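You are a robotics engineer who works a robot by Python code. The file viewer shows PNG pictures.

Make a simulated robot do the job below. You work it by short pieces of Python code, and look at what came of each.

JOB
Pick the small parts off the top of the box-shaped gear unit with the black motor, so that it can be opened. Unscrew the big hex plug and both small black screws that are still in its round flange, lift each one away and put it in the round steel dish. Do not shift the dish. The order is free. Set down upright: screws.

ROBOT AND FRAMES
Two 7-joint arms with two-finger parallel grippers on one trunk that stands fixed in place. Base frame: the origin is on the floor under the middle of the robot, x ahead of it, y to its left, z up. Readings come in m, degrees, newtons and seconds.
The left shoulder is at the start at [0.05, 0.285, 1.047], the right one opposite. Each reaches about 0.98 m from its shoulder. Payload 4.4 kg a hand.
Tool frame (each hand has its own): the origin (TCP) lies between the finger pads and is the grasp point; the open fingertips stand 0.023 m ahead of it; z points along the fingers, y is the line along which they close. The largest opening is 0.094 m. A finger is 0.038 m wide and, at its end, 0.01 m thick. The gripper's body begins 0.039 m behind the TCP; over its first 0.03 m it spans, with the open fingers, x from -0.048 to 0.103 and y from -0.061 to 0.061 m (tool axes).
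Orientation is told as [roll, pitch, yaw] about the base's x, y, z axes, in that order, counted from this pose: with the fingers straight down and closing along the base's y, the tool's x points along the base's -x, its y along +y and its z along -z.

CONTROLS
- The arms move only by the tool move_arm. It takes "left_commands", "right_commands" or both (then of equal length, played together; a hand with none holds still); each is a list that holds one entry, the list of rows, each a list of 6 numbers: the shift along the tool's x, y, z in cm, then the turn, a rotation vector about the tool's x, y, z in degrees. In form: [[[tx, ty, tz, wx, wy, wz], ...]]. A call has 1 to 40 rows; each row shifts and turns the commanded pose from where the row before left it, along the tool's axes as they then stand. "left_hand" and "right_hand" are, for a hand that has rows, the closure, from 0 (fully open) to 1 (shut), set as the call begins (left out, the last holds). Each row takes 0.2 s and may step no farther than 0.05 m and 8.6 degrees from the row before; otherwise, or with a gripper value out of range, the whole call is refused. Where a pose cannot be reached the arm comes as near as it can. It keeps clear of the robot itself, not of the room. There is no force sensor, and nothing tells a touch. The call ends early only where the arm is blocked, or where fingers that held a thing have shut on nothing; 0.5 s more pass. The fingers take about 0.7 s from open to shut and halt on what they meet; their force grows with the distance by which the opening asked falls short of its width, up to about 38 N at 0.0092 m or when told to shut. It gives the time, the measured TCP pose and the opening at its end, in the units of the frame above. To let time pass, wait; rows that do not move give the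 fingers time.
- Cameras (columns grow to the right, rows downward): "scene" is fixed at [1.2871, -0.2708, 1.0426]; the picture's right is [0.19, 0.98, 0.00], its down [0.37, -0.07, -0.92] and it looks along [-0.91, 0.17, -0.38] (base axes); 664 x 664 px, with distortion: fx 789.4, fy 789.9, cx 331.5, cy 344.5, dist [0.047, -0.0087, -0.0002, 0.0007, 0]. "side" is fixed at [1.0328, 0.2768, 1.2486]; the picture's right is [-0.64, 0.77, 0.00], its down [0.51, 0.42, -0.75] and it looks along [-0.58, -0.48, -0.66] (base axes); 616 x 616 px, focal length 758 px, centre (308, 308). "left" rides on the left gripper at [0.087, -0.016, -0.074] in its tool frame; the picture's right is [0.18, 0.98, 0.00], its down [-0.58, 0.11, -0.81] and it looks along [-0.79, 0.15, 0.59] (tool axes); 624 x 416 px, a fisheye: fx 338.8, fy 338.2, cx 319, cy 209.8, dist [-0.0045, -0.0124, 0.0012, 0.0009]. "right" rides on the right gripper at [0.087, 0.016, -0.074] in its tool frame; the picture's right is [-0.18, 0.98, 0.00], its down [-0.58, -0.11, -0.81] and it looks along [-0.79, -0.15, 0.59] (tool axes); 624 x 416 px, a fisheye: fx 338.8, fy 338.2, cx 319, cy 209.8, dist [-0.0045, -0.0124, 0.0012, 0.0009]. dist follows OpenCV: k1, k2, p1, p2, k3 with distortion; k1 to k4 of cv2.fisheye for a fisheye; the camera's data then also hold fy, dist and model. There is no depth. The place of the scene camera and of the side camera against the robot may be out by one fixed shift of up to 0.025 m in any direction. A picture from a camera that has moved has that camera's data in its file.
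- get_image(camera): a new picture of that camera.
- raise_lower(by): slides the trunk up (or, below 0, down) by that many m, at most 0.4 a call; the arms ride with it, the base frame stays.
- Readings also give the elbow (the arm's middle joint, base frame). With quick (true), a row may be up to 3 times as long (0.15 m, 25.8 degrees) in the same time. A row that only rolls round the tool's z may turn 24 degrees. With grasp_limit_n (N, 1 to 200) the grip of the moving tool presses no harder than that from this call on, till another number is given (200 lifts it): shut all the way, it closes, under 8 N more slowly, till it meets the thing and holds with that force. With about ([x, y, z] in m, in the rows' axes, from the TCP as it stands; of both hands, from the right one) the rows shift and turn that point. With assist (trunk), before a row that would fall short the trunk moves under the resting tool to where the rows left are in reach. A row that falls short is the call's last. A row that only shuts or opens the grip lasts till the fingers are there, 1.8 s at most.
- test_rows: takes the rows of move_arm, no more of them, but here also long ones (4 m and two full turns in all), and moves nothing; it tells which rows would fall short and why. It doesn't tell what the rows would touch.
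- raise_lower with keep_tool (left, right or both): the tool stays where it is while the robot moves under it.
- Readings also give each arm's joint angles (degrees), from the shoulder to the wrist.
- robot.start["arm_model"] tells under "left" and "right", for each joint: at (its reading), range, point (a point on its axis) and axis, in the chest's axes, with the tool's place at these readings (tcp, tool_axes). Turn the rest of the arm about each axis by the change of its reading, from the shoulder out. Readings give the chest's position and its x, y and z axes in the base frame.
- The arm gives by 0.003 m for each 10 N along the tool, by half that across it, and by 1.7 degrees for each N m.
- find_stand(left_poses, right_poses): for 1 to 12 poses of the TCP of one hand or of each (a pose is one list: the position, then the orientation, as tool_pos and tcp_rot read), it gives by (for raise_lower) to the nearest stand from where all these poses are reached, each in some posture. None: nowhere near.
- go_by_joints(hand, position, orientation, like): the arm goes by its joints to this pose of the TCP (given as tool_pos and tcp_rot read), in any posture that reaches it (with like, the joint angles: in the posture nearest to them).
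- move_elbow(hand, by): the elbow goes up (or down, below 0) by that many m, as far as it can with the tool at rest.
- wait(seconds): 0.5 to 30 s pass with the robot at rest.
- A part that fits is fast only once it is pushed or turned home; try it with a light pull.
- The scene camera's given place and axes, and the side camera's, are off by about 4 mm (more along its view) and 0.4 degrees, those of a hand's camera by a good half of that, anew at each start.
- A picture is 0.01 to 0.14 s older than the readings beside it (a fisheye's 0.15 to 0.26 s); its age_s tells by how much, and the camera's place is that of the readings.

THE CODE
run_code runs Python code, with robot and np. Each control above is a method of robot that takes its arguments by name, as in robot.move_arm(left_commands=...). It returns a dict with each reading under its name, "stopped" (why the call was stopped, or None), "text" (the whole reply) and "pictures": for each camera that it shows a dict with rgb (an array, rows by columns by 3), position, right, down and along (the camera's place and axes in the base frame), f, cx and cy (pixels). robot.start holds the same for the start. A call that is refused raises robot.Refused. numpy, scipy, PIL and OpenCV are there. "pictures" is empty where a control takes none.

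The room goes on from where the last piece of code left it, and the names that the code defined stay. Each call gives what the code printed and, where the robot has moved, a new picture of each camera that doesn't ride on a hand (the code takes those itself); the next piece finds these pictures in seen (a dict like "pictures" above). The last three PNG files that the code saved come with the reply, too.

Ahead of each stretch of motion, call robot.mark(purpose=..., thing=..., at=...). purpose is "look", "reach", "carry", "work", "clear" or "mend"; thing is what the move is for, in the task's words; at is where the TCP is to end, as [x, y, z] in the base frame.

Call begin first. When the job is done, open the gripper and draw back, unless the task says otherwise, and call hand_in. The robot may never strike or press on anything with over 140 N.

Request:
begin()

```text
The code runs in /workdir/runs/start0.
time: 0.0
left_tool_pos: [0.5838, 0.1085, 0.8984]
left_tcp_rot: [0.0, -0.1, 0.1]
left_grip_width: 0.0941
left_joint angles: [76.0, 27.2, -70.2, 99.1, 79.5, -104.9, 68.4]
left_elbow: [0.4214, 0.4615, 0.9614]
right_tool_pos: [0.5973, -0.3781, 0.8538]
right_tcp_rot: [0.0, 0.0, -0.1]
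right_grip_width: 0.094
right_joint angles: [64.0, 54.9, -59.5, 100.3, -103.1, 100.9, -139.8]
right_elbow: [0.2829, -0.6212, 0.9456]
trunk travel left (down, up): [-0.126, 0.437]
chest position: [-0.0005, -0.0005, 1.0473]
chest axes: [[1.0, 0.0002, 0.0], [-0.0002, 1.0, 0.0], [0.0, 0.0, 1.0]]
at 0 s; pictures: scene, side
```

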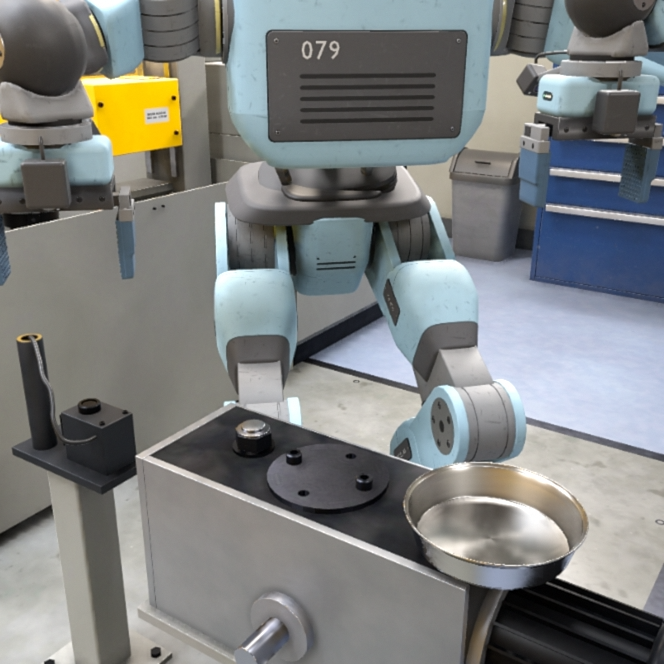

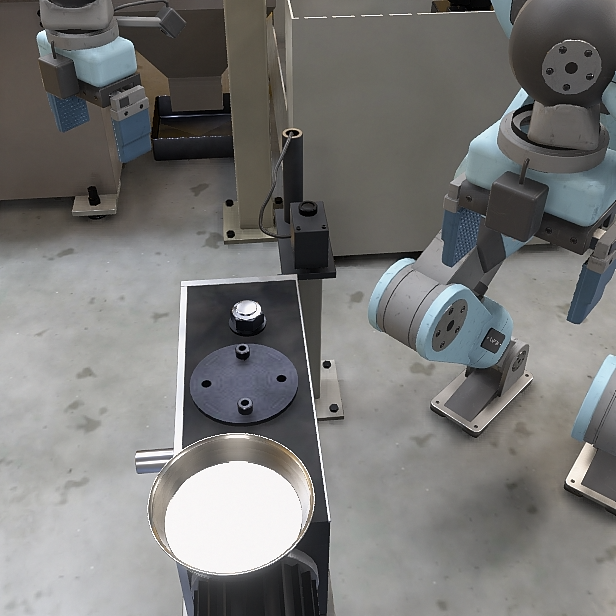

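```python
import numpy as np, cv2
from PIL import Image
s=robot.start
print(s.keys())
for k in s:
    if k not in('pictures','text'): print(k, s[k])
for n,p in s['pictures'].items():
    print(n,{k:v for k,v in p.items() if k!='rgb'})
def crop(p,x0,y0,x1,y1,sc,name):
    im=Image.fromarray(p['rgb'] if isinstance(p,dict) else p).crop((x0,y0,x1,y1)).resize((int((x1-x0)*sc),int((y1-y0)*sc)),Image.BICUBIC); im.save(name)
crop(s['pictures']['scene'],210,390,410,530,5,'a.png')
crop(s['pictures']['side'],170,280,320,440,6,'b.png')
L=robot.get_image(camera='left'); R=robot.get_image(camera='right')
print(L['text'])
Image.fromarray(np.vstack([L['pictures']['left']['rgb'],R['pictures']['right']['rgb']])).save('c.png')
```

```text
dict_keys(['stopped', 'text', 'time', 'left_tool_pos', 'left_tcp_rot', 'left_grip_width', 'left_joint angles', 'left_elbow', 'right_tool_pos', 'right_tcp_rot', 'right_grip_width', 'right_joint angles', 'right_elbow', 'trunk travel left (down, up)', 'chest position', 'chest axes', 'pictures', 'arm_model'])
stopped None
time 0.0
left_tool_pos [0.5838, 0.1085, 0.8984]
left_tcp_rot [0.0, -0.1, 0.1]
left_grip_width 0.0941
left_joint angles [76.0, 27.2, -70.2, 99.1, 79.5, -104.9, 68.4]
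left_elbow [0.4214, 0.4615, 0.9614]
right_tool_pos [0.5973, -0.3781, 0.8538]
right_tcp_rot [0.0, 0.0, -0.1]
right_grip_width 0.094
right_joint angles [64.0, 54.9, -59.5, 100.3, -103.1, 100.9, -139.8]
right_elbow [0.2829, -0.6212, 0.9456]
trunk travel left (down, up) [-0.126, 0.437]
chest position [-0.0005, -0.0005, 1.0473]
chest axes [[1.0, 0.0002, 0.0], [-0.0002, 1.0, 0.0], [0.0, 0.0, 1.0]]
arm_model {'left': {'at': [76.01, 27.19, -70.18, 99.08, 79.46, -104.85, 68.42], 'range': [[-66.0, 170.0], [-23.0, 147.0], [-147.0, 147.0], [2.0, 144.0], [-164.0, 164.0], [-115.0, 115.0], [-172.0, 172.0]], 'point': [[0.05, 0.2094, 0.0], [0.05, 0.285, 0.0], [0.1587, 0.3426, -0.0271], [0.4225, 0.4602, -0.0858], [0.4868, 0.3516, -0.0566], [0.5838, 0.1072, 0.0131], [0.5838, 0.1072, -0.0419]], 'axis': [[0.0, -1.0, 0.0], [0.2418, 0.0, 0.9703], [-0.8631, -0.457, 0.215], [-0.0771, -0.3016, -0.9503], [-0.3567, 0.8984, -0.2562], [-0.9294, -0.369, 0.0], [0.0, -0.0002, 1.0]], 'slides': [False, False, False, False, False, False, False], 'tcp': [0.5838, 0.1073, -0.1489], 'tool_axes': [[-1.0, -0.0013, 0.0], [-0.0013, 1.0, 0.0002], [0.0, 0.0002, -1.0]]}, 'right': {'at': [64.0, 54.89, -59.51, 100.29, -103.06, 100.93, -139.8], 'range': [[-66.0, 170.0], [-23.0, 147.0], [-147.0, 147.0], [2.0, 144.0], [-164.0, 164.0], [-115.0, 115.0], [-172.0, 172.0]], 'point': [[0.05, -0.2094, 0.0], [0.05, -0.285, 0.0], [0.1151, -0.3881, -0.0318], [0.2842, -0.6187, -0.103], [0.3935, -0.5519, -0.0831], [0.5974, -0.3795, -0.0315], [0.5974, -0.3794, -0.0865]], 'axis': [[0.0, -1.0, 0.0], [-0.4384, 0.0, -0.8988], [0.517, -0.818, -0.2522], [0.0048, -0.2918, 0.9565], [0.7499, 0.6338, 0.1897], [-0.6455, 0.7637, 0.0001], [0.0, 0.0001, -1.0]], 'slides': [False, False, False, False, False, False, False], 'tcp': [0.5974, -0.3794, -0.1935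], 'tool_axes': [[-1.0, -0.0002, 0.0], [-0.0002, 1.0, 0.0001], [0.0, 0.0001, -1.0]]}}
scene {'position': array([ 1.2871, -0.2708,  1.0426]), 'right': array([0.187 , 0.9824, 0.    ]), 'down': array([ 0.3745, -0.0713, -0.9245]), 'along': array([-0.9082,  0.1729, -0.3812]), 'f': 789.4, 'cx': 331.5, 'cy': 344.5, 'fy': 789.9, 'dist': array([ 0.047 , -0.0087, -0.0002,  0.0007,  0.    ]), 'model': 'radial', 'age_s': 0.067}
right {'position': array([ 0.5112, -0.3616,  0.926 ]), 'right': array([ 0.1841,  0.9829, -0.0016]), 'down': array([ 0.582 , -0.1077,  0.806 ]), 'along': array([ 0.792 , -0.1494, -0.5919]), 'f': 338.8, 'cx': 319.0, 'cy': 209.8, 'fy': 338.2, 'dist': array([-0.0045, -0.0124,  0.0012,  0.0009]), 'model': 'fisheye', 'age_s': 0.214}
left {'position': array([0.4964, 0.0909, 0.972 ]), 'right': array([-1.854e-01,  9.826e-01, -2.000e-04]), 'down': array([0.5798, 0.1095, 0.8074]), 'along': array([ 0.7934,  0.1496, -0.59  ]), 'f': 338.8, 'cx': 319.0, 'cy': 209.8, 'fy': 338.2, 'dist': array([-0.0045, -0.0124,  0.0012,  0.0009]), 'model': 'fisheye', 'age_s': 0.173}
side {'position': array([1.0328, 0.2768, 1.2486]), 'right': array([-0.6402,  0.7682,  0.    ]), 'down': array([ 0.5079,  0.4233, -0.7503]), 'along': array([-0.5764, -0.4803, -0.6611]), 'f': 758.1, 'cx': 308.0, 'cy': 308.0, 'age_s': 0.05}
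taken
at 0 s; pictures: a.png, b.png, c.png
```

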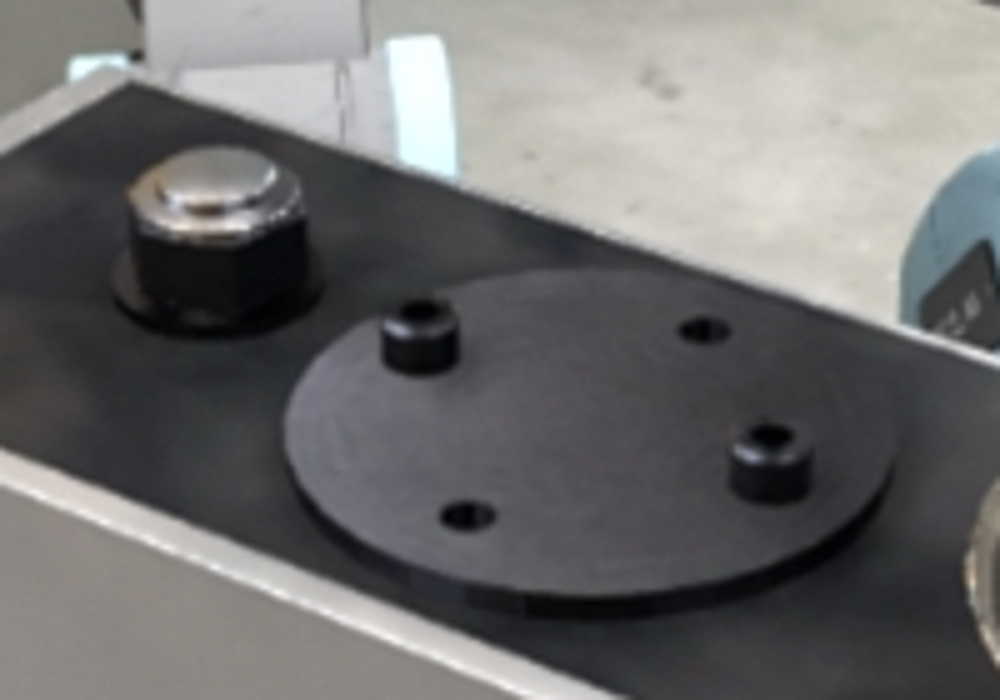

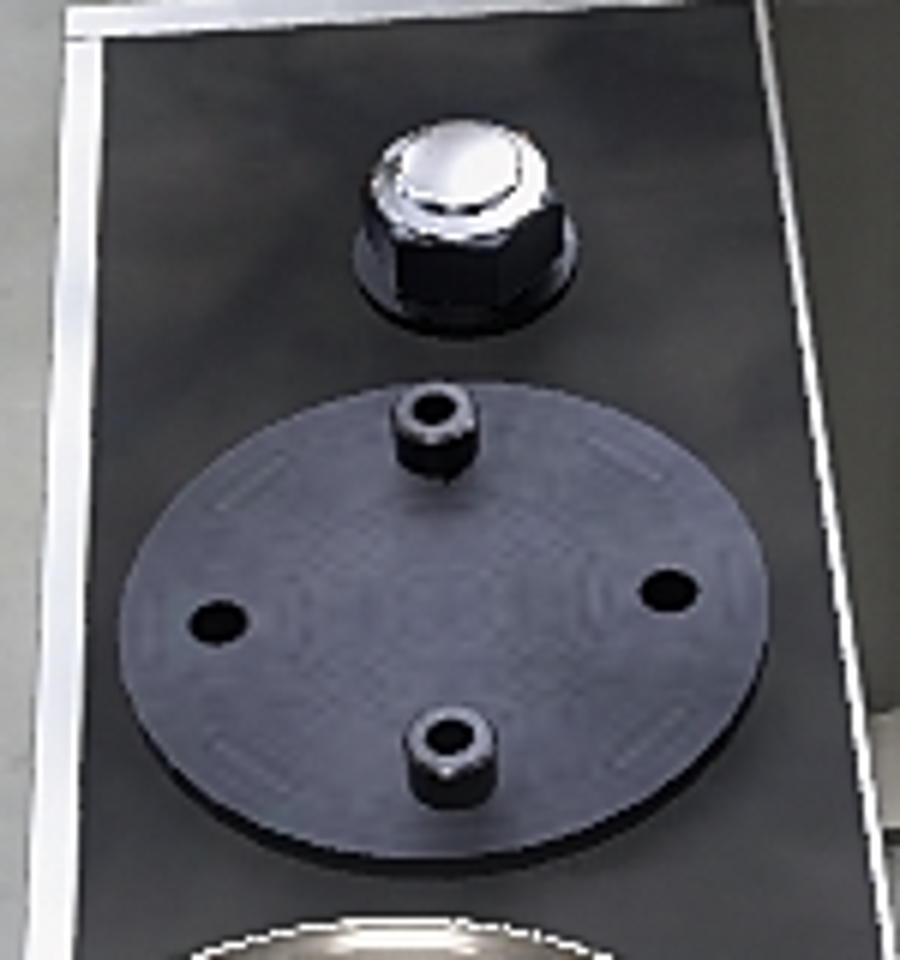

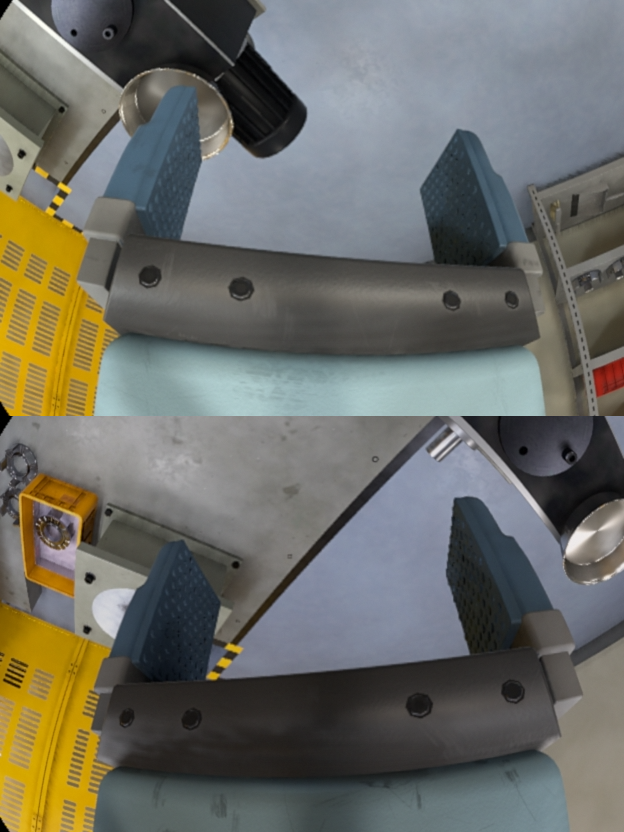

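```python
from scipy.spatial.transform import Rotation as Rot
def ray(p,u,v):
    fx=p['f']; fy=p.get('fy',fx)
    K=np.array([[fx,0,p['cx']],[0,fy,p['cy']],[0,0,1.]])
    pt=np.array([[[u,v]]],float)
    m=p.get('model')
    if m=='fisheye': n=cv2.fisheye.undistortPoints(pt,K,np.array(p['dist'],float))[0,0]
    elif m=='radial': n=cv2.undistortPoints(pt,K,np.array(p['dist'],float))[0,0]
    else: n=np.array([(u-p['cx'])/fx,(v-p['cy'])/fy])
    d=np.array(p['right'])*n[0]+np.array(p['down'])*n[1]+np.array(p['along'])
    return np.array(p['position'],float),d/np.linalg.norm(d)
def proj(p,X):
    X=np.atleast_2d(np.array(X,float))-p['position']
    c=np.stack([X@p['right'],X@p['down'],X@p['along']],1)
    fx=p['f']; fy=p.get('fy',fx)
    K=np.array([[fx,0,p['cx']],[0,fy,p['cy']],[0,0,1.]])
    m=p.get('model')
    if m=='fisheye': o=cv2.fisheye.projectPoints(c[None],np.zeros(3),np.zeros(3),K,np.array(p['dist'],float))[0][0]
    elif m=='radial': o=cv2.projectPoints(c,np.zeros(3),np.zeros(3),K,np.array(p['dist'],float))[0][:,0]
    else: o=np.stack([c[:,0]/c[:,2]*fx+p['cx'],c[:,1]/c[:,2]*fy+p['cy']],1)
    return o
def tri(obs):
    A=np.zeros((3,3));b=np.zeros(3);rs=[]
    for p,u,v in obs:
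        o,d=ray(p,u,v);M=np.eye(3)-np.outer(d,d);A+=M;b+=M@o;rs.append((o,M))
    X=np.linalg.solve(A,b)
    return X,[round(np.linalg.norm(M@(X-o))*1000,1) for o,M in rs]
def onz(p,u,v,z):
    o,d=ray(p,u,v);return o+d*(z-o[2])/d[2]
P0=s['pictures']; sc=P0['scene']; sd=P0['side']; l0=L['pictures']['left']; r0=R['pictures']['right']
def A(u,v): return (sc,210+u/5-.5,390+v/5-.5)
def B(u,v): return (sd,170+u/6-.5,280+v/6-.5)
np.set_printoptions(precision=4,suppress=True)
pts={'plugtop':(A(216,173),B(459,162)),'s1top':(A(421,311),B(434,406)),'s2top':(A(771,435),B(451,735)),'h1':(A(468,514),B(218,622)),'h2':(A(704,329),B(668,591))}
for k,o in pts.items(): print(k,*tri(o))
print('corner',tri([(sc,137,456),(sd,181,281.5)]),tri([(sc,233,403),(sd,297,275)]))
crop(l0,20,0,260,170,4,'a.png'); crop(r0,420,0,624,180,4,'b.png')
crop(sc,390,440,610,610,4,'c.png')
```

```text
plugtop [ 0.5582 -0.215   0.6531] [np.float64(0.6), np.float64(0.6)]
s1top [ 0.6042 -0.1788  0.6427] [np.float64(0.6), np.float64(0.6)]
s2top [ 0.6617 -0.1201  0.6419] [np.float64(1.1), np.float64(1.1)]
h1 [ 0.6633 -0.1784  0.6324] [np.float64(1.2), np.float64(1.2)]
h2 [ 0.6035 -0.1205  0.6313] [np.float64(1.2), np.float64(1.2)]
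corner (array([ 0.5559, -0.3342,  0.6274]), [np.float64(0.5), np.float64(0.5)]) (array([ 0.4484, -0.2289,  0.6253]), [np.float64(0.0), np.float64(0.0)])
at 0 s; pictures: a.png, b.png, c.png
```

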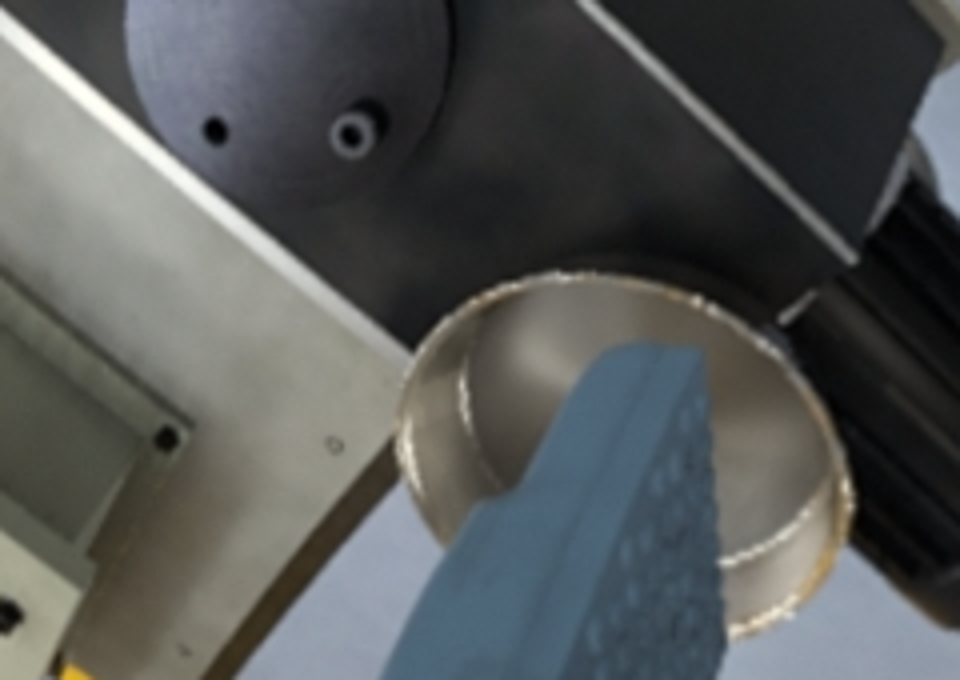

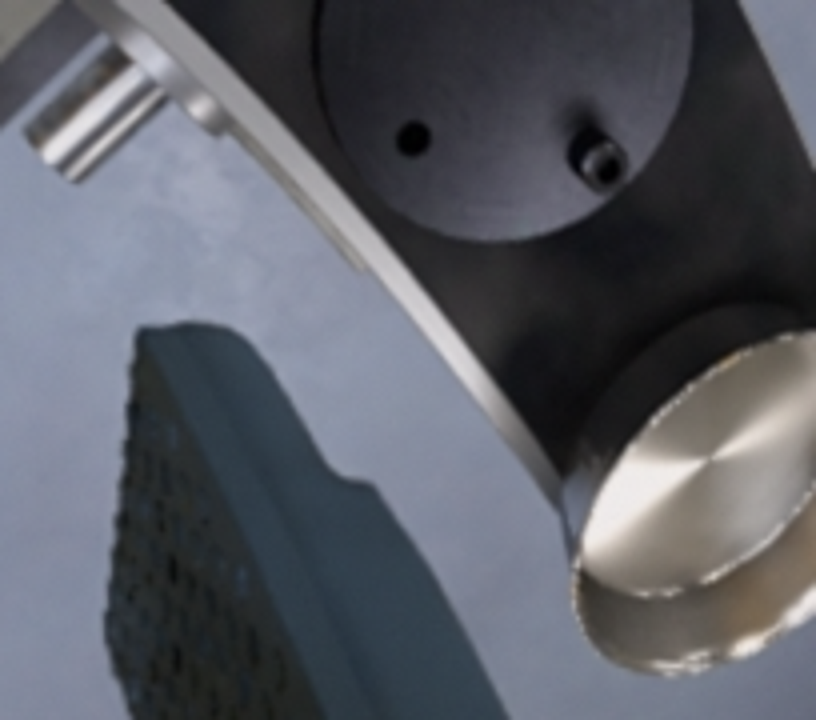

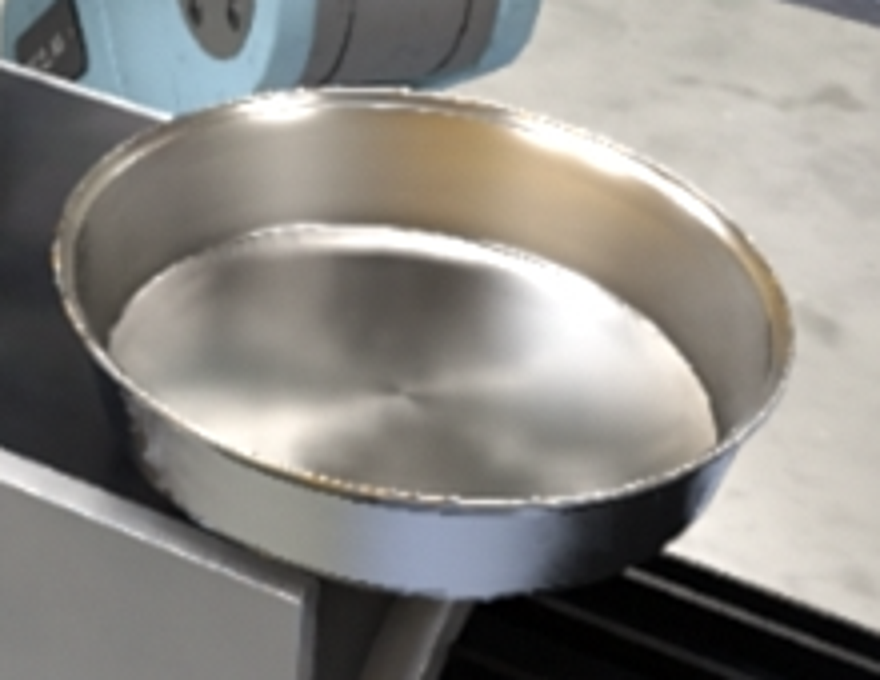

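```python
def Lp(u,v): return (l0,20+u/4-.5,v/4-.5)
def Rp(u,v): return (r0,420+u/4-.5,v/4-.5)
def C(u,v): return (sc,390+u/4-.5,440+v/4-.5)
print('h1',tri([Lp(215,131),Rp(413,138)]))
print('s2',tri([Lp(351,134),Rp(606,168)]))
print('dishc',tri([C(402,395),Rp(711,459)]))
for z in (.625,.63,.635): print(onz(*C(402,395),z),onz(*Rp(711,459),z))
from scipy.optimize import least_squares
def fitcirc(obs,x0):
    def f(x): return [np.linalg.norm(onz(p,u,v,x[2])[:2]-x[:2])-x[3] for p,u,v in obs]
    r=least_squares(f,x0);return r.x,np.round(r.fun*1000,1)
rim=[C(52,260),C(340,88),C(795,330),C(500,507),C(230,455),C(640,150),C(130,145),C(740,440),(sd,147.5,510),(sd,314.5,497),(sd,232,433),(sd,230,575),(sd,170,456),(sd,290,555)]
print(fitcirc(rim,[.73,-.03,.66,.07]))
rimh=[Lp(398,420),Lp(580,272),Lp(853,500),Lp(770,622),Lp(770,345),Lp(450,315),Rp(573,580),Rp(670,675),Rp(790,332),Rp(680,393),Rp(790,630)]
print(fitcirc(rimh,[.73,-.03,.66,.07]))
crop(sd,130,410,350,600,4,'a.png')
# tools in the fixed cams
for nm,p in (('scene',sc),('side',sd)):
    im=cv2.resize(p['rgb'],None,fx=2,fy=2,interpolation=cv2.INTER_CUBIC)
    for h in('left','right'):
        T=np.array(s[h+'_tool_pos'])
        for dx in(-.019,.019):
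            for dy in(-.047,.047):
                u=proj(p,T+[dx,dy,-.023])[0]; cv2.circle(im,(int(u[0]*2+1),int(u[1]*2+1)),2,(255,0,0),-1)
    Image.fromarray(im[:700]).save(nm+'.png')
```

```text
h1 (array([ 0.6541, -0.181 ,  0.6289]), [np.float64(0.9), np.float64(0.9)])
s2 (array([ 0.6541, -0.1227,  0.6387]), [np.float64(1.0), np.float64(1.0)])
dishc (array([ 0.7613, -0.0341,  0.6325]), [np.float64(0.8), np.float64(0.8)])
[ 0.7508 -0.0288  0.625 ] [ 0.7674 -0.0269  0.625 ]
[ 0.7572 -0.0317  0.63  ] [ 0.7631 -0.0325  0.63  ]
[ 0.7636 -0.0346  0.635 ] [ 0.7588 -0.0381  0.635 ]
(array([ 0.7671, -0.0337,  0.6664,  0.0755]), array([ 1.1,  0.3, -2.3, -1.8,  0.3,  0.3, -0.3, -2.5,  0.7, -1.1, -2.4,
        2. ,  1.8,  4. ]))
(array([ 0.7605, -0.0382,  0.6633,  0.0742]), array([ 0.3, -1.2,  0.8, -0.1, -1.3, -0.5, -0.5, -0.4,  1.9,  0.5,  0.5]))
at 0 s; pictures: a.png, scene.png, side.png
```

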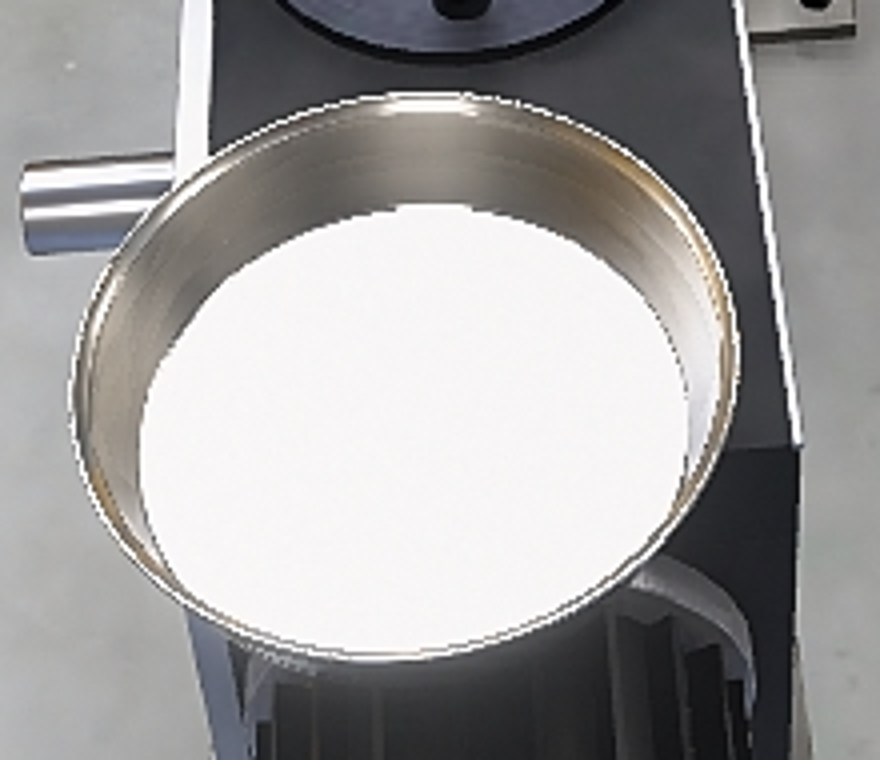

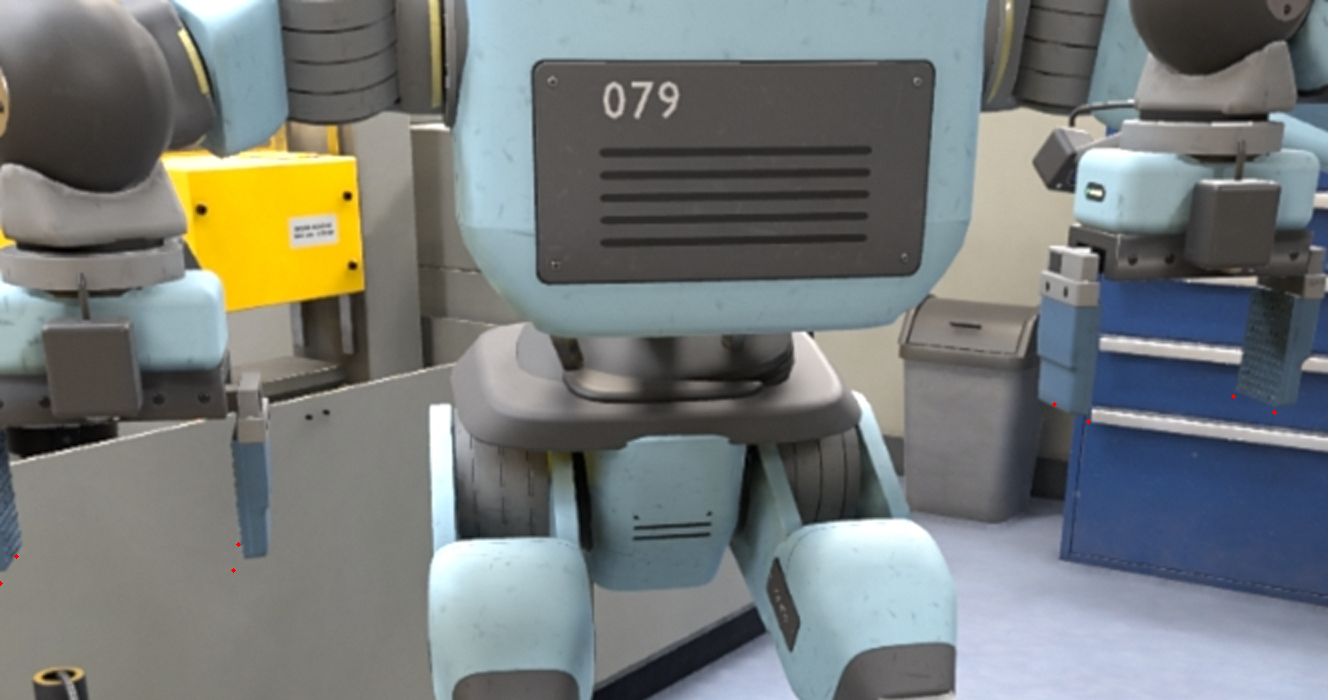

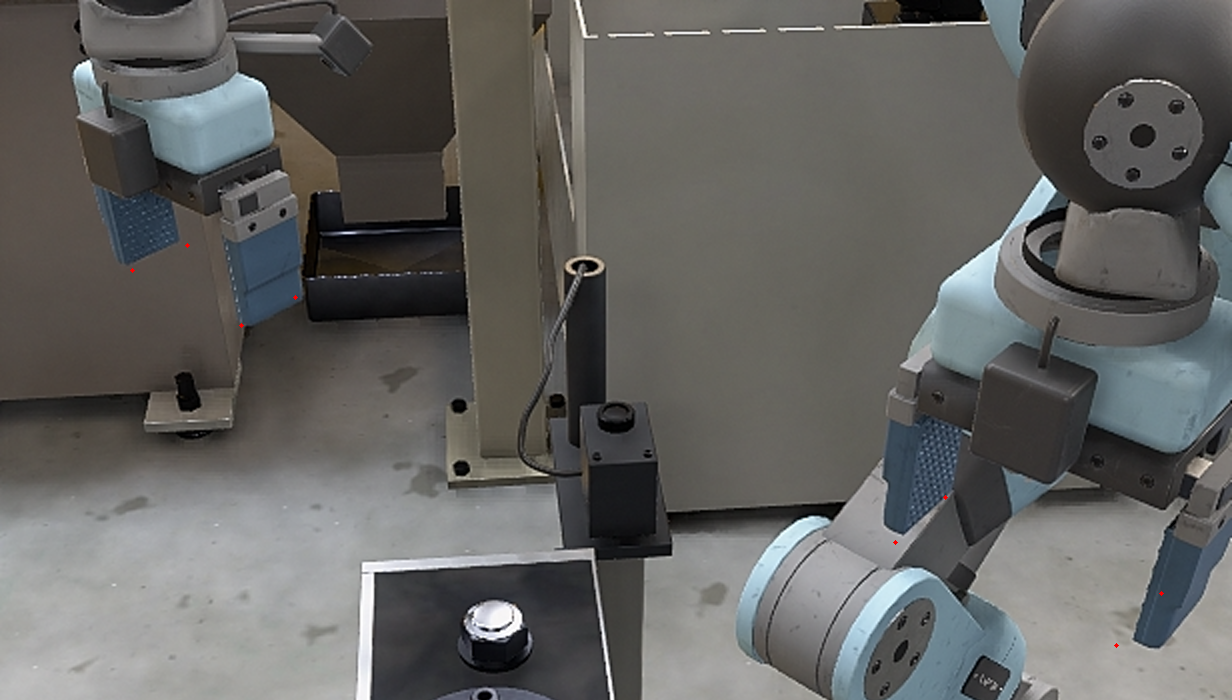

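```python
def cropg(p,x0,y0,x1,y1,sc_,name,g=0.5):
    a=(255*(p['rgb']/255.)**g).astype(np.uint8)
    Image.fromarray(a).crop((x0,y0,x1,y1)).resize((int((x1-x0)*sc_),int((y1-y0)*sc_)),Image.LANCZOS).save(name)
cropg(sc,225,410,285,465,14,'a.png'); cropg(sd,220,290,280,345,14,'b.png')
OFF=np.array([-.008,-.003,-.003])
print('post',tri([(sc,29,337),(sd,292,133)]),'cam',tri([(sc,89,403),(sd,308,206)]))
print('near corners',onz(sc,466,587,.6265)+OFF,onz(sd,330,521,.6265)+OFF)
def Rtool(rpy):
    return Rot.from_euler('xyz',rpy,degrees=True).as_matrix()@np.diag([-1.,1,-1])
def row(p0,y0,p1,y1):
    d=Rtool([0,0,y0]).T@(np.array(p1)-np.array(p0))*100
    return [*map(float,d),0.,0.,float(-(y1-y0))]
p0=np.array(s['right_tool_pos'])
pl=np.array([.550,-.218,.655])
rows=[row(p0,0,(p0+pl)/2,-140),row((p0+pl)/2,-140,pl,-270)]+[[0,0,0,0,0,5]]*10
print(robot.test_rows(right_commands=[rows])['text'])
rows=[row(p0,0,pl,0),row(pl,0,[.78,-.02,.72],0),row([.78,-.02,.72],0,[.78,-.02,.655],0)]
print(robot.test_rows(right_commands=[rows])['text'])
print(robot.find_stand(right_poses=[[.55,-.218,.655,0,0,90],[.654,-.123,.655,0,0,90],[.79,-.02,.655,0,0,0]])['text'])
```

```text
post (array([ 0.1376, -0.5054,  0.6067]), [np.float64(0.3), np.float64(0.3)]) cam (array([ 0.1891, -0.4263,  0.516 ]), [np.float64(0.4), np.float64(0.4)])
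near corners [ 0.801  -0.0747  0.6235] [0.7021 0.0319 0.6235]
every row is in reach
every row is in reach
by: None
at 0 s; pictures: scene, side, a.png, b.png
```

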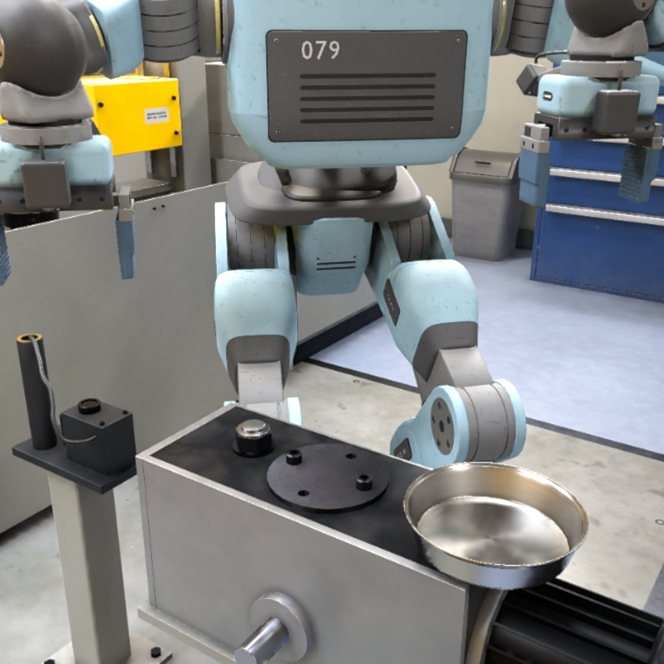

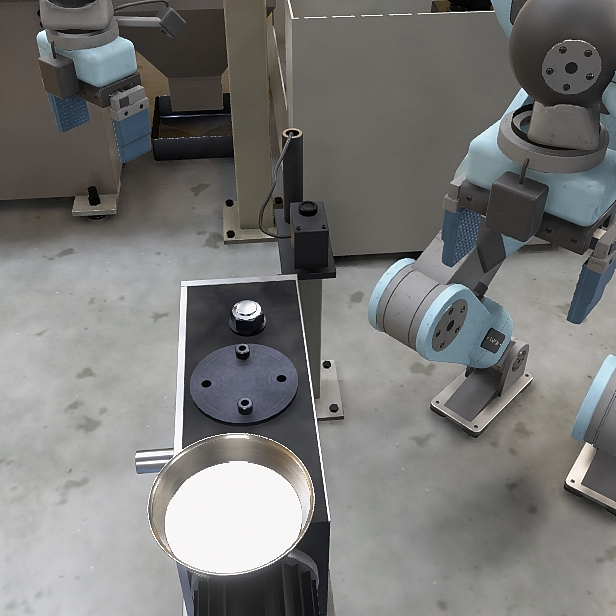

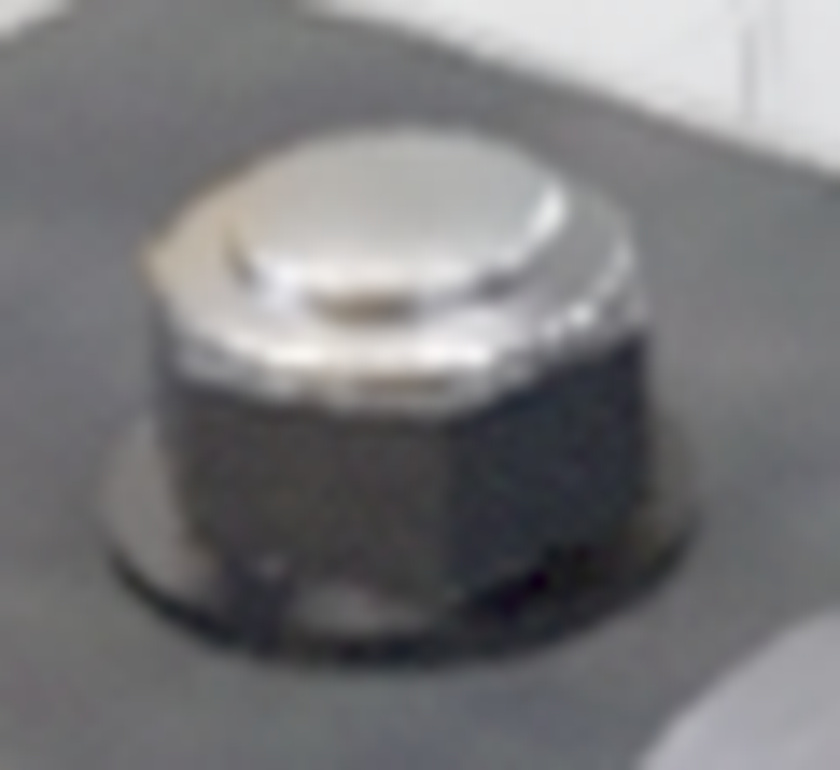

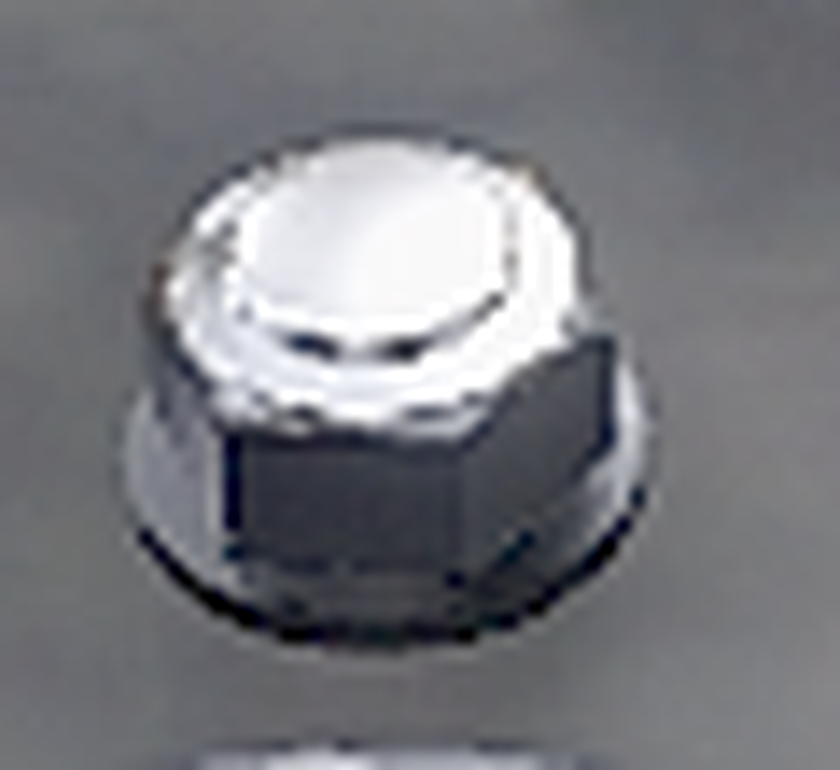

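```python
cmd={'p':np.array(s['right_tool_pos'],float),'yaw':-0.1}
log=[]
def clos(w): return float(np.clip(1-w/0.094,0,1))
def ease(n):
    # trapezoid profile, cumulative fractions
    if n<=2: v=np.ones(n)
    else:
        k=min(3,(n+1)//2); v=np.array([min(1,(i+1)/k,(n-i)/k) for i in range(n)])
    return np.cumsum(v)/v.sum()
def seg(p0,y0,p1,y1,step=.025,ang=8.4,nmin=1):
    p0=np.array(p0,float);p1=np.array(p1,float);n=nmin
    while True:
        f=ease(n);m=np.diff(np.r_[0,f]).max()
        if m*np.linalg.norm(p1-p0)<=step and m*abs(y1-y0)<=ang: break
        n+=1
    return [(p0+(p1-p0)*t,y0+(y1-y0)*t) for t in f]
def torows(way):
    p,y=cmd['p'],cmd['yaw'];rows=[]
    for q,w in way: rows.append(row(p,y,q,w));p,y=q,w
    return rows
def show(r):
    print('t',r['time'],'pos',r['right_tool_pos'],'rot',r['right_tcp_rot'],'w',r['right_grip_width'],'err mm',np.round((np.array(r['right_tool_pos'])-cmd['p'])*1000,1),'yawerr',round((r['right_tcp_rot'][2]-cmd['yaw']+180)%360-180,1),'J',r['right_joint angles'],'stopped',r['stopped'])
def play(way,hand=None,**kw):
    a=dict(right_commands=[torows(way)],**kw)
    if hand is not None: a['right_hand']=hand
    r=robot.move_arm(**a)
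    cmd['p'],cmd['yaw']=np.array(way[-1][0],float),way[-1][1]
    log.append((dict(cmd),{k:v for k,v in r.items() if k!='pictures'}));show(r)
    if r['stopped']: print(r['text'])
    return r
def go(p,y,hand=None,step=.025,ang=8.4,nmin=1,**kw):
    return play(seg(cmd['p'],cmd['yaw'],p,y,step,ang,nmin),hand,**kw)
pics={}
def snap(name,save=True):
    g=robot.get_image(camera='right');p=g['pictures']['right'];p['read']=log[-1][1];pics[name]=p
    if save: cropg(p,0,0,624,416,2,'hand.png',.75)
    return p
robot.mark(purpose='reach',thing='big hex plug',at=[.550,-.218,.653])
try:
    r=go([.56,-.245,.765],-150,hand=clos(.060),ang=18)
except robot.Refused as e:
    print('refused',e)
    r=go([.56,-.245,.765],-150,hand=clos(.060))
print(r['text'],list(r['pictures']))
p=snap('m1')
```

```text
refused row 2 steps farther than a row can; nothing moved
t 4.5 pos [0.5593, -0.2448, 0.7646] rot [0.2, 0.0, -150.2] w 0.0599 err mm [-0.7  0.2 -0.4] yawerr -0.2 J [51.3, 41.3, -56.6, 106.1, -116.1, 102.5, 23.6] stopped None
time: 4.5
left_tool_pos: [0.5838, 0.1085, 0.8985]
left_tcp_rot: [0.0, -0.1, 0.1]
left_grip_width: 0.0941
left_joint angles: [76.1, 27.2, -70.1, 99.1, 79.5, -104.9, 68.4]
left_elbow: [0.4246, 0.4612, 0.9639]
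right_tool_pos: [0.5593, -0.2448, 0.7646]
right_tcp_rot: [0.2, 0.0, -150.2]
right_grip_width: 0.0599
right_joint angles: [51.3, 41.3, -56.6, 106.1, -116.1, 102.5, 23.6]
right_elbow: [0.3112, -0.552, 0.8495]
right joints allow a turn about the tool's z of: [150.0, -200.0]
trunk travel left (down, up): [-0.126, 0.437]
chest position: [-0.0002, -0.0003, 1.0462]
chest axes: [[1.0, 0.0, 0.0], [0.0, 1.0, 0.0], [0.0, 0.0, 1.0]] []
at 4 s; pictures: scene, side, hand.png
```

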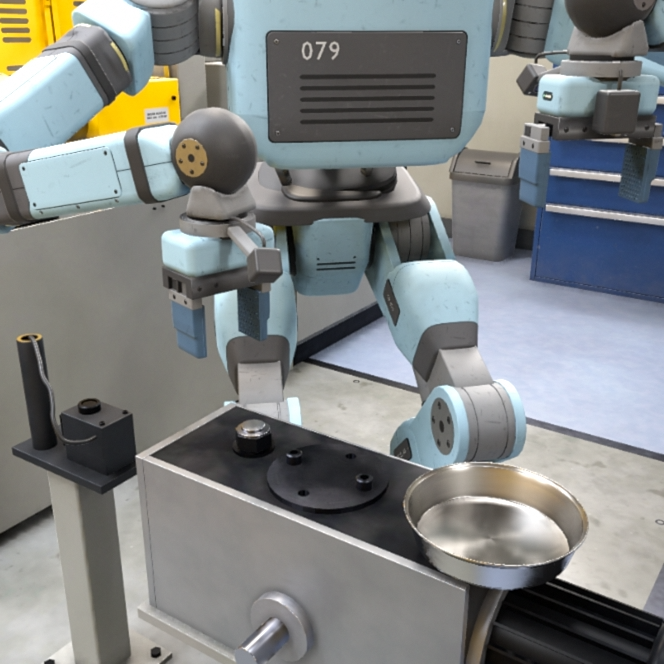

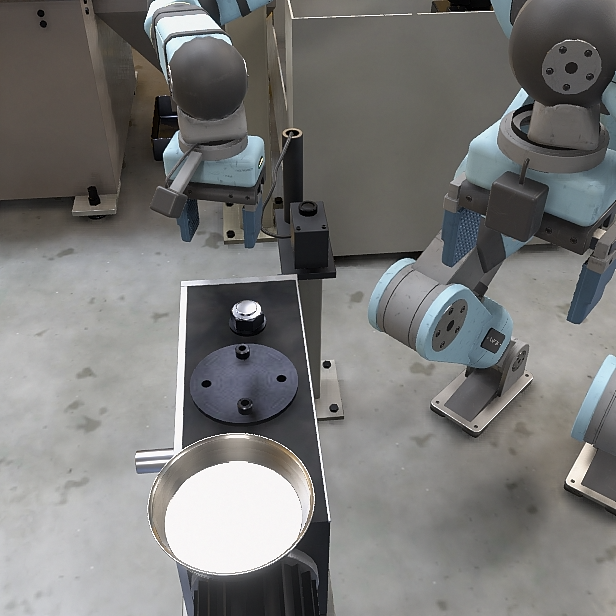

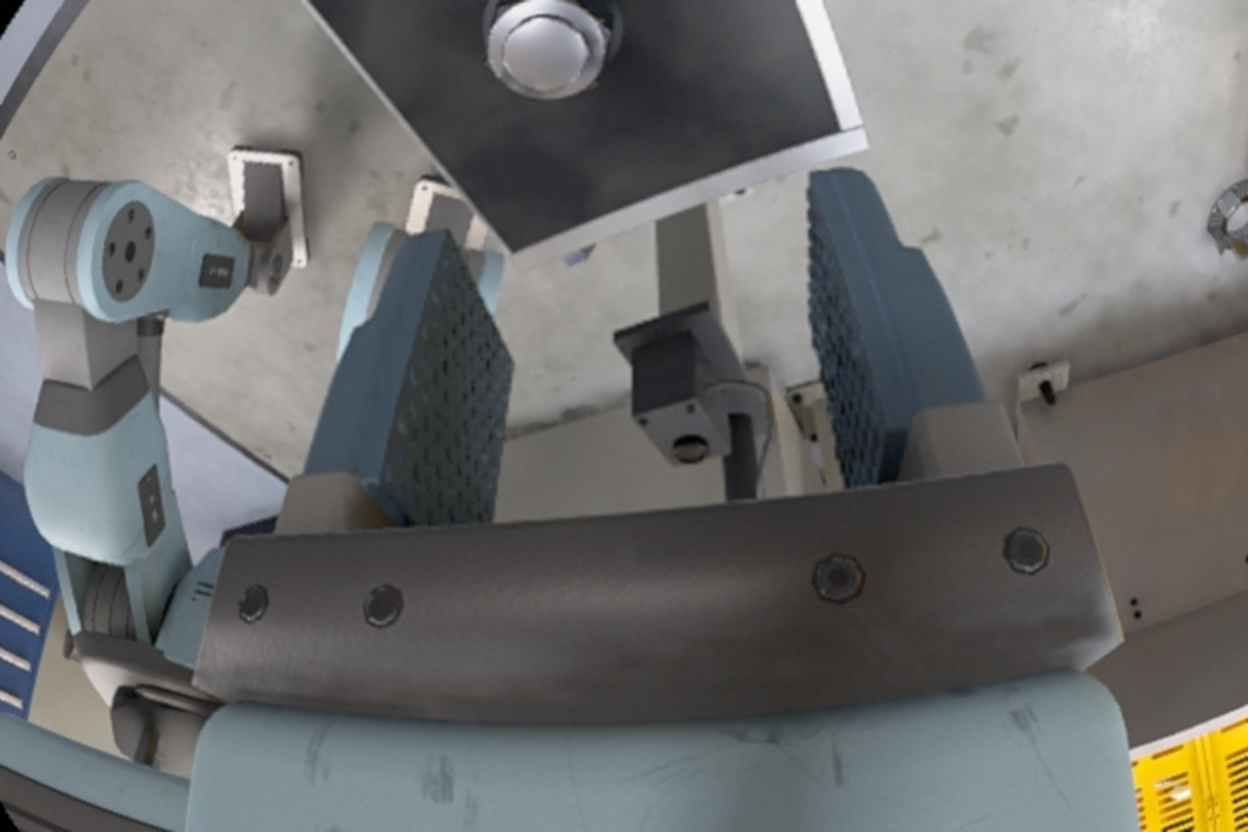

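```python
m1=pics['m1']
print(onz(m1,545/2-.5,54/2-.5,.650), onz(m1,868/2-.5,148/2-.5,.6235),onz(m1,514/2-.5,271/2-.5,.6235))
e=onz(m1,545/2-.5,54/2-.5,.650)
tgt=(e[:2]+np.array([.550,-.218]))/2
r=go([*tgt,.688],-294)
p=snap('m2')
```

```text
[ 0.5618 -0.2171  0.65  ] [ 0.5563 -0.3367  0.6235] [ 0.4516 -0.2289  0.6235]
t 9.0 pos [0.5562, -0.2189, 0.688] rot [0.1, -0.2, 66.0] w 0.0599 err mm [ 0.3 -1.4  0. ] yawerr 0.0 J [36.5, 31.6, -45.6, 102.0, -131.8, 104.6, 160.8] stopped None
at 9 s; pictures: scene, side, hand.png
```

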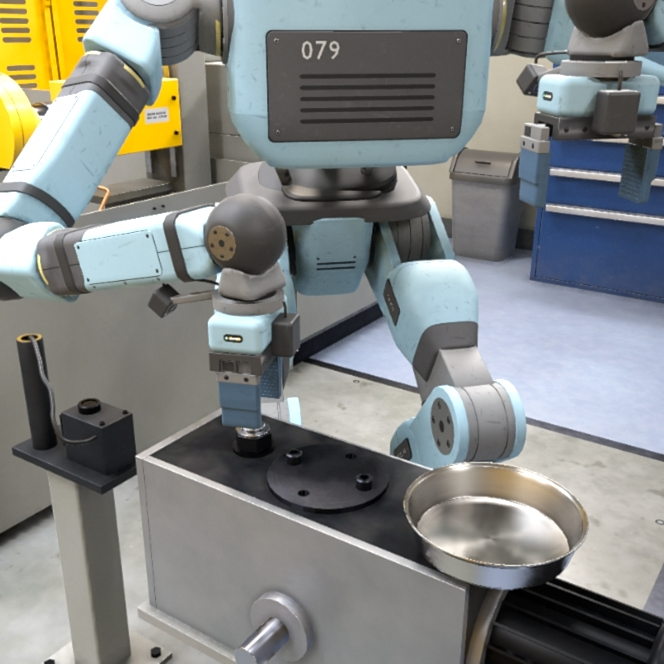

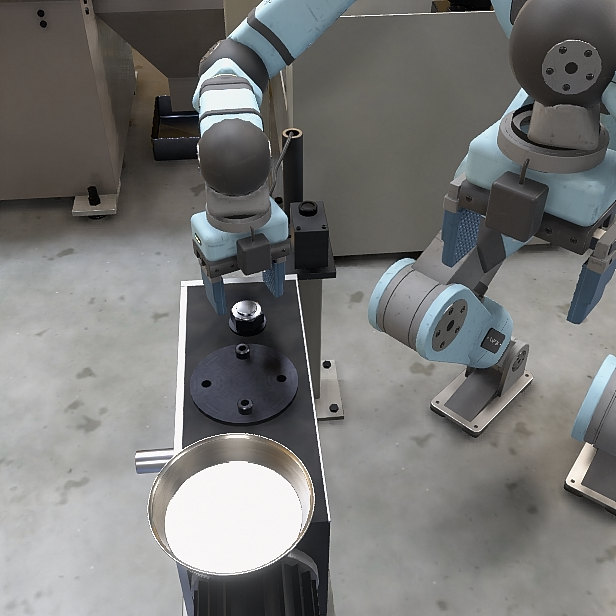

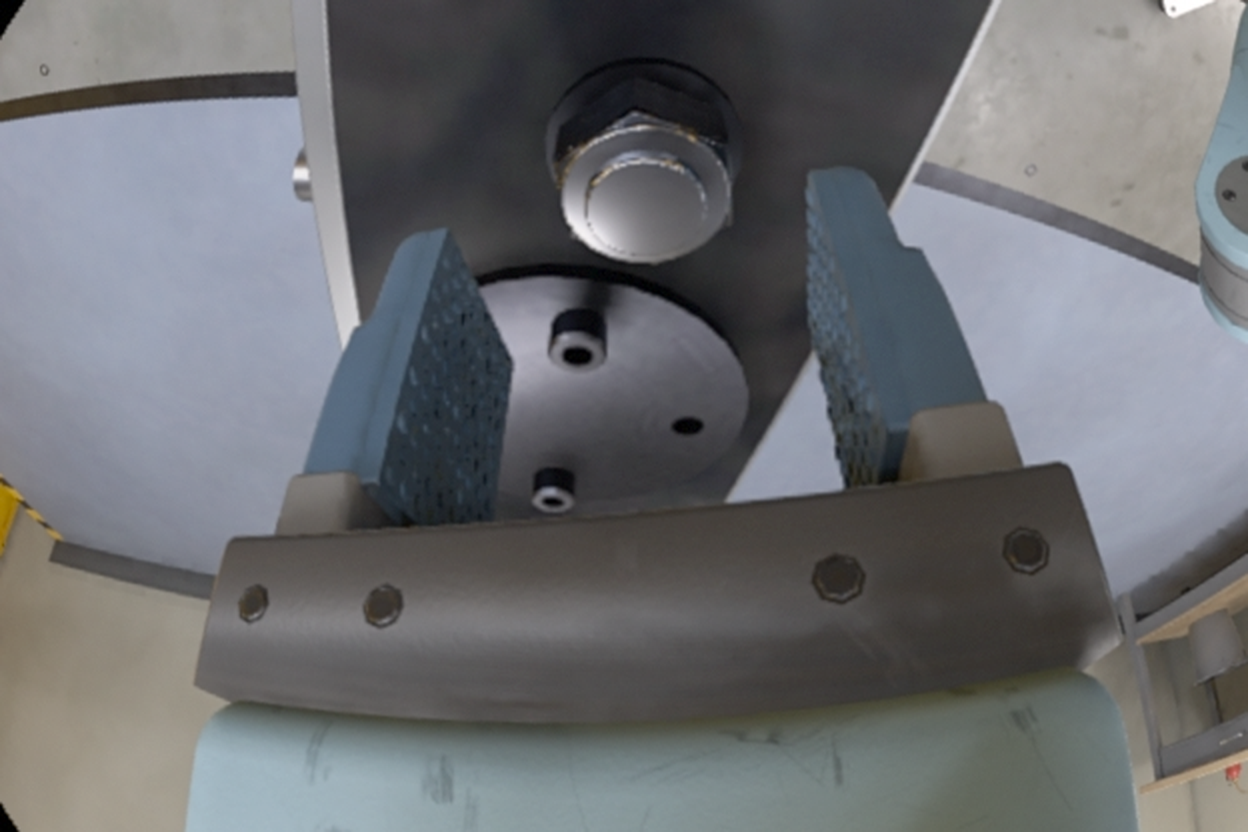

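```python
r0['read']=s; pics['r0']=r0; m2=pics['m2']; F2=dict(seen)
for k,p in pics.items():
    rd=p['read'];Rt=Rtool(rd['right_tcp_rot']);T=np.array(rd['right_tool_pos'])
    print(k,Rt.T@(p['position']-T),Rt.T@p['right'],Rt.T@p['down'],Rt.T@p['along'])
def grid(p,x0,y0,x1,y1,k,g=.7,stepg=10,marks=None):
    a=(255*(p['rgb']/255.)**g).astype(np.uint8)
    im=np.array(Image.fromarray(a).crop((x0,y0,x1,y1)).resize(((x1-x0)*k,(y1-y0)*k),Image.BICUBIC))
    for x in range(-(-x0//stepg)*stepg,x1,stepg):
        X=int((x-x0+.5)*k);cv2.line(im,(X,0),(X,8),(255,255,0),1);cv2.putText(im,str(x),(X-12,20),0,.38,(255,255,0),1)
        for y in range(-(-y0//stepg)*stepg,y1,stepg): cv2.circle(im,(X,int((y-y0+.5)*k)),1,(255,255,0),-1)
    for y in range(-(-y0//stepg)*stepg,y1,stepg):
        Y=int((y-y0+.5)*k);cv2.putText(im,str(y),(0,Y+4),0,.38,(255,255,0),1)
    if marks is not None:
        for u,v in marks: cv2.circle(im,(int(round((u-x0+.5)*k-.5)),int(round((v-y0+.5)*k-.5))),1,(255,0,0),-1)
    return im
def sv(im,n): Image.fromarray(im).save(n)
sv(grid(m2,200,20,440,270,5),'a.png')
sv(grid(m1,220,0,450,150,5),'b.png')
sv(np.hstack([grid(F2['scene'],205,370,305,470,7),grid(F2['side'],195,250,295,350,7)]),'c.png')
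```

```text
m1 [ 0.087   0.0174 -0.0724] [-0.1816  0.9834  0.0005] [-0.5813 -0.107  -0.8067] [-0.7932 -0.1468  0.591 ]
m2 [ 0.0861  0.016  -0.0743] [-0.1864  0.9825 -0.0011] [-0.5802 -0.1111 -0.8069] [-0.7928 -0.1497  0.5906]
r0 [ 0.0861  0.0163 -0.0722] [-0.1824  0.9832  0.0016] [-0.5822 -0.1067 -0.806 ] [-0.7923 -0.148   0.5919]
at 9 s; pictures: a.png, b.png, c.png
```

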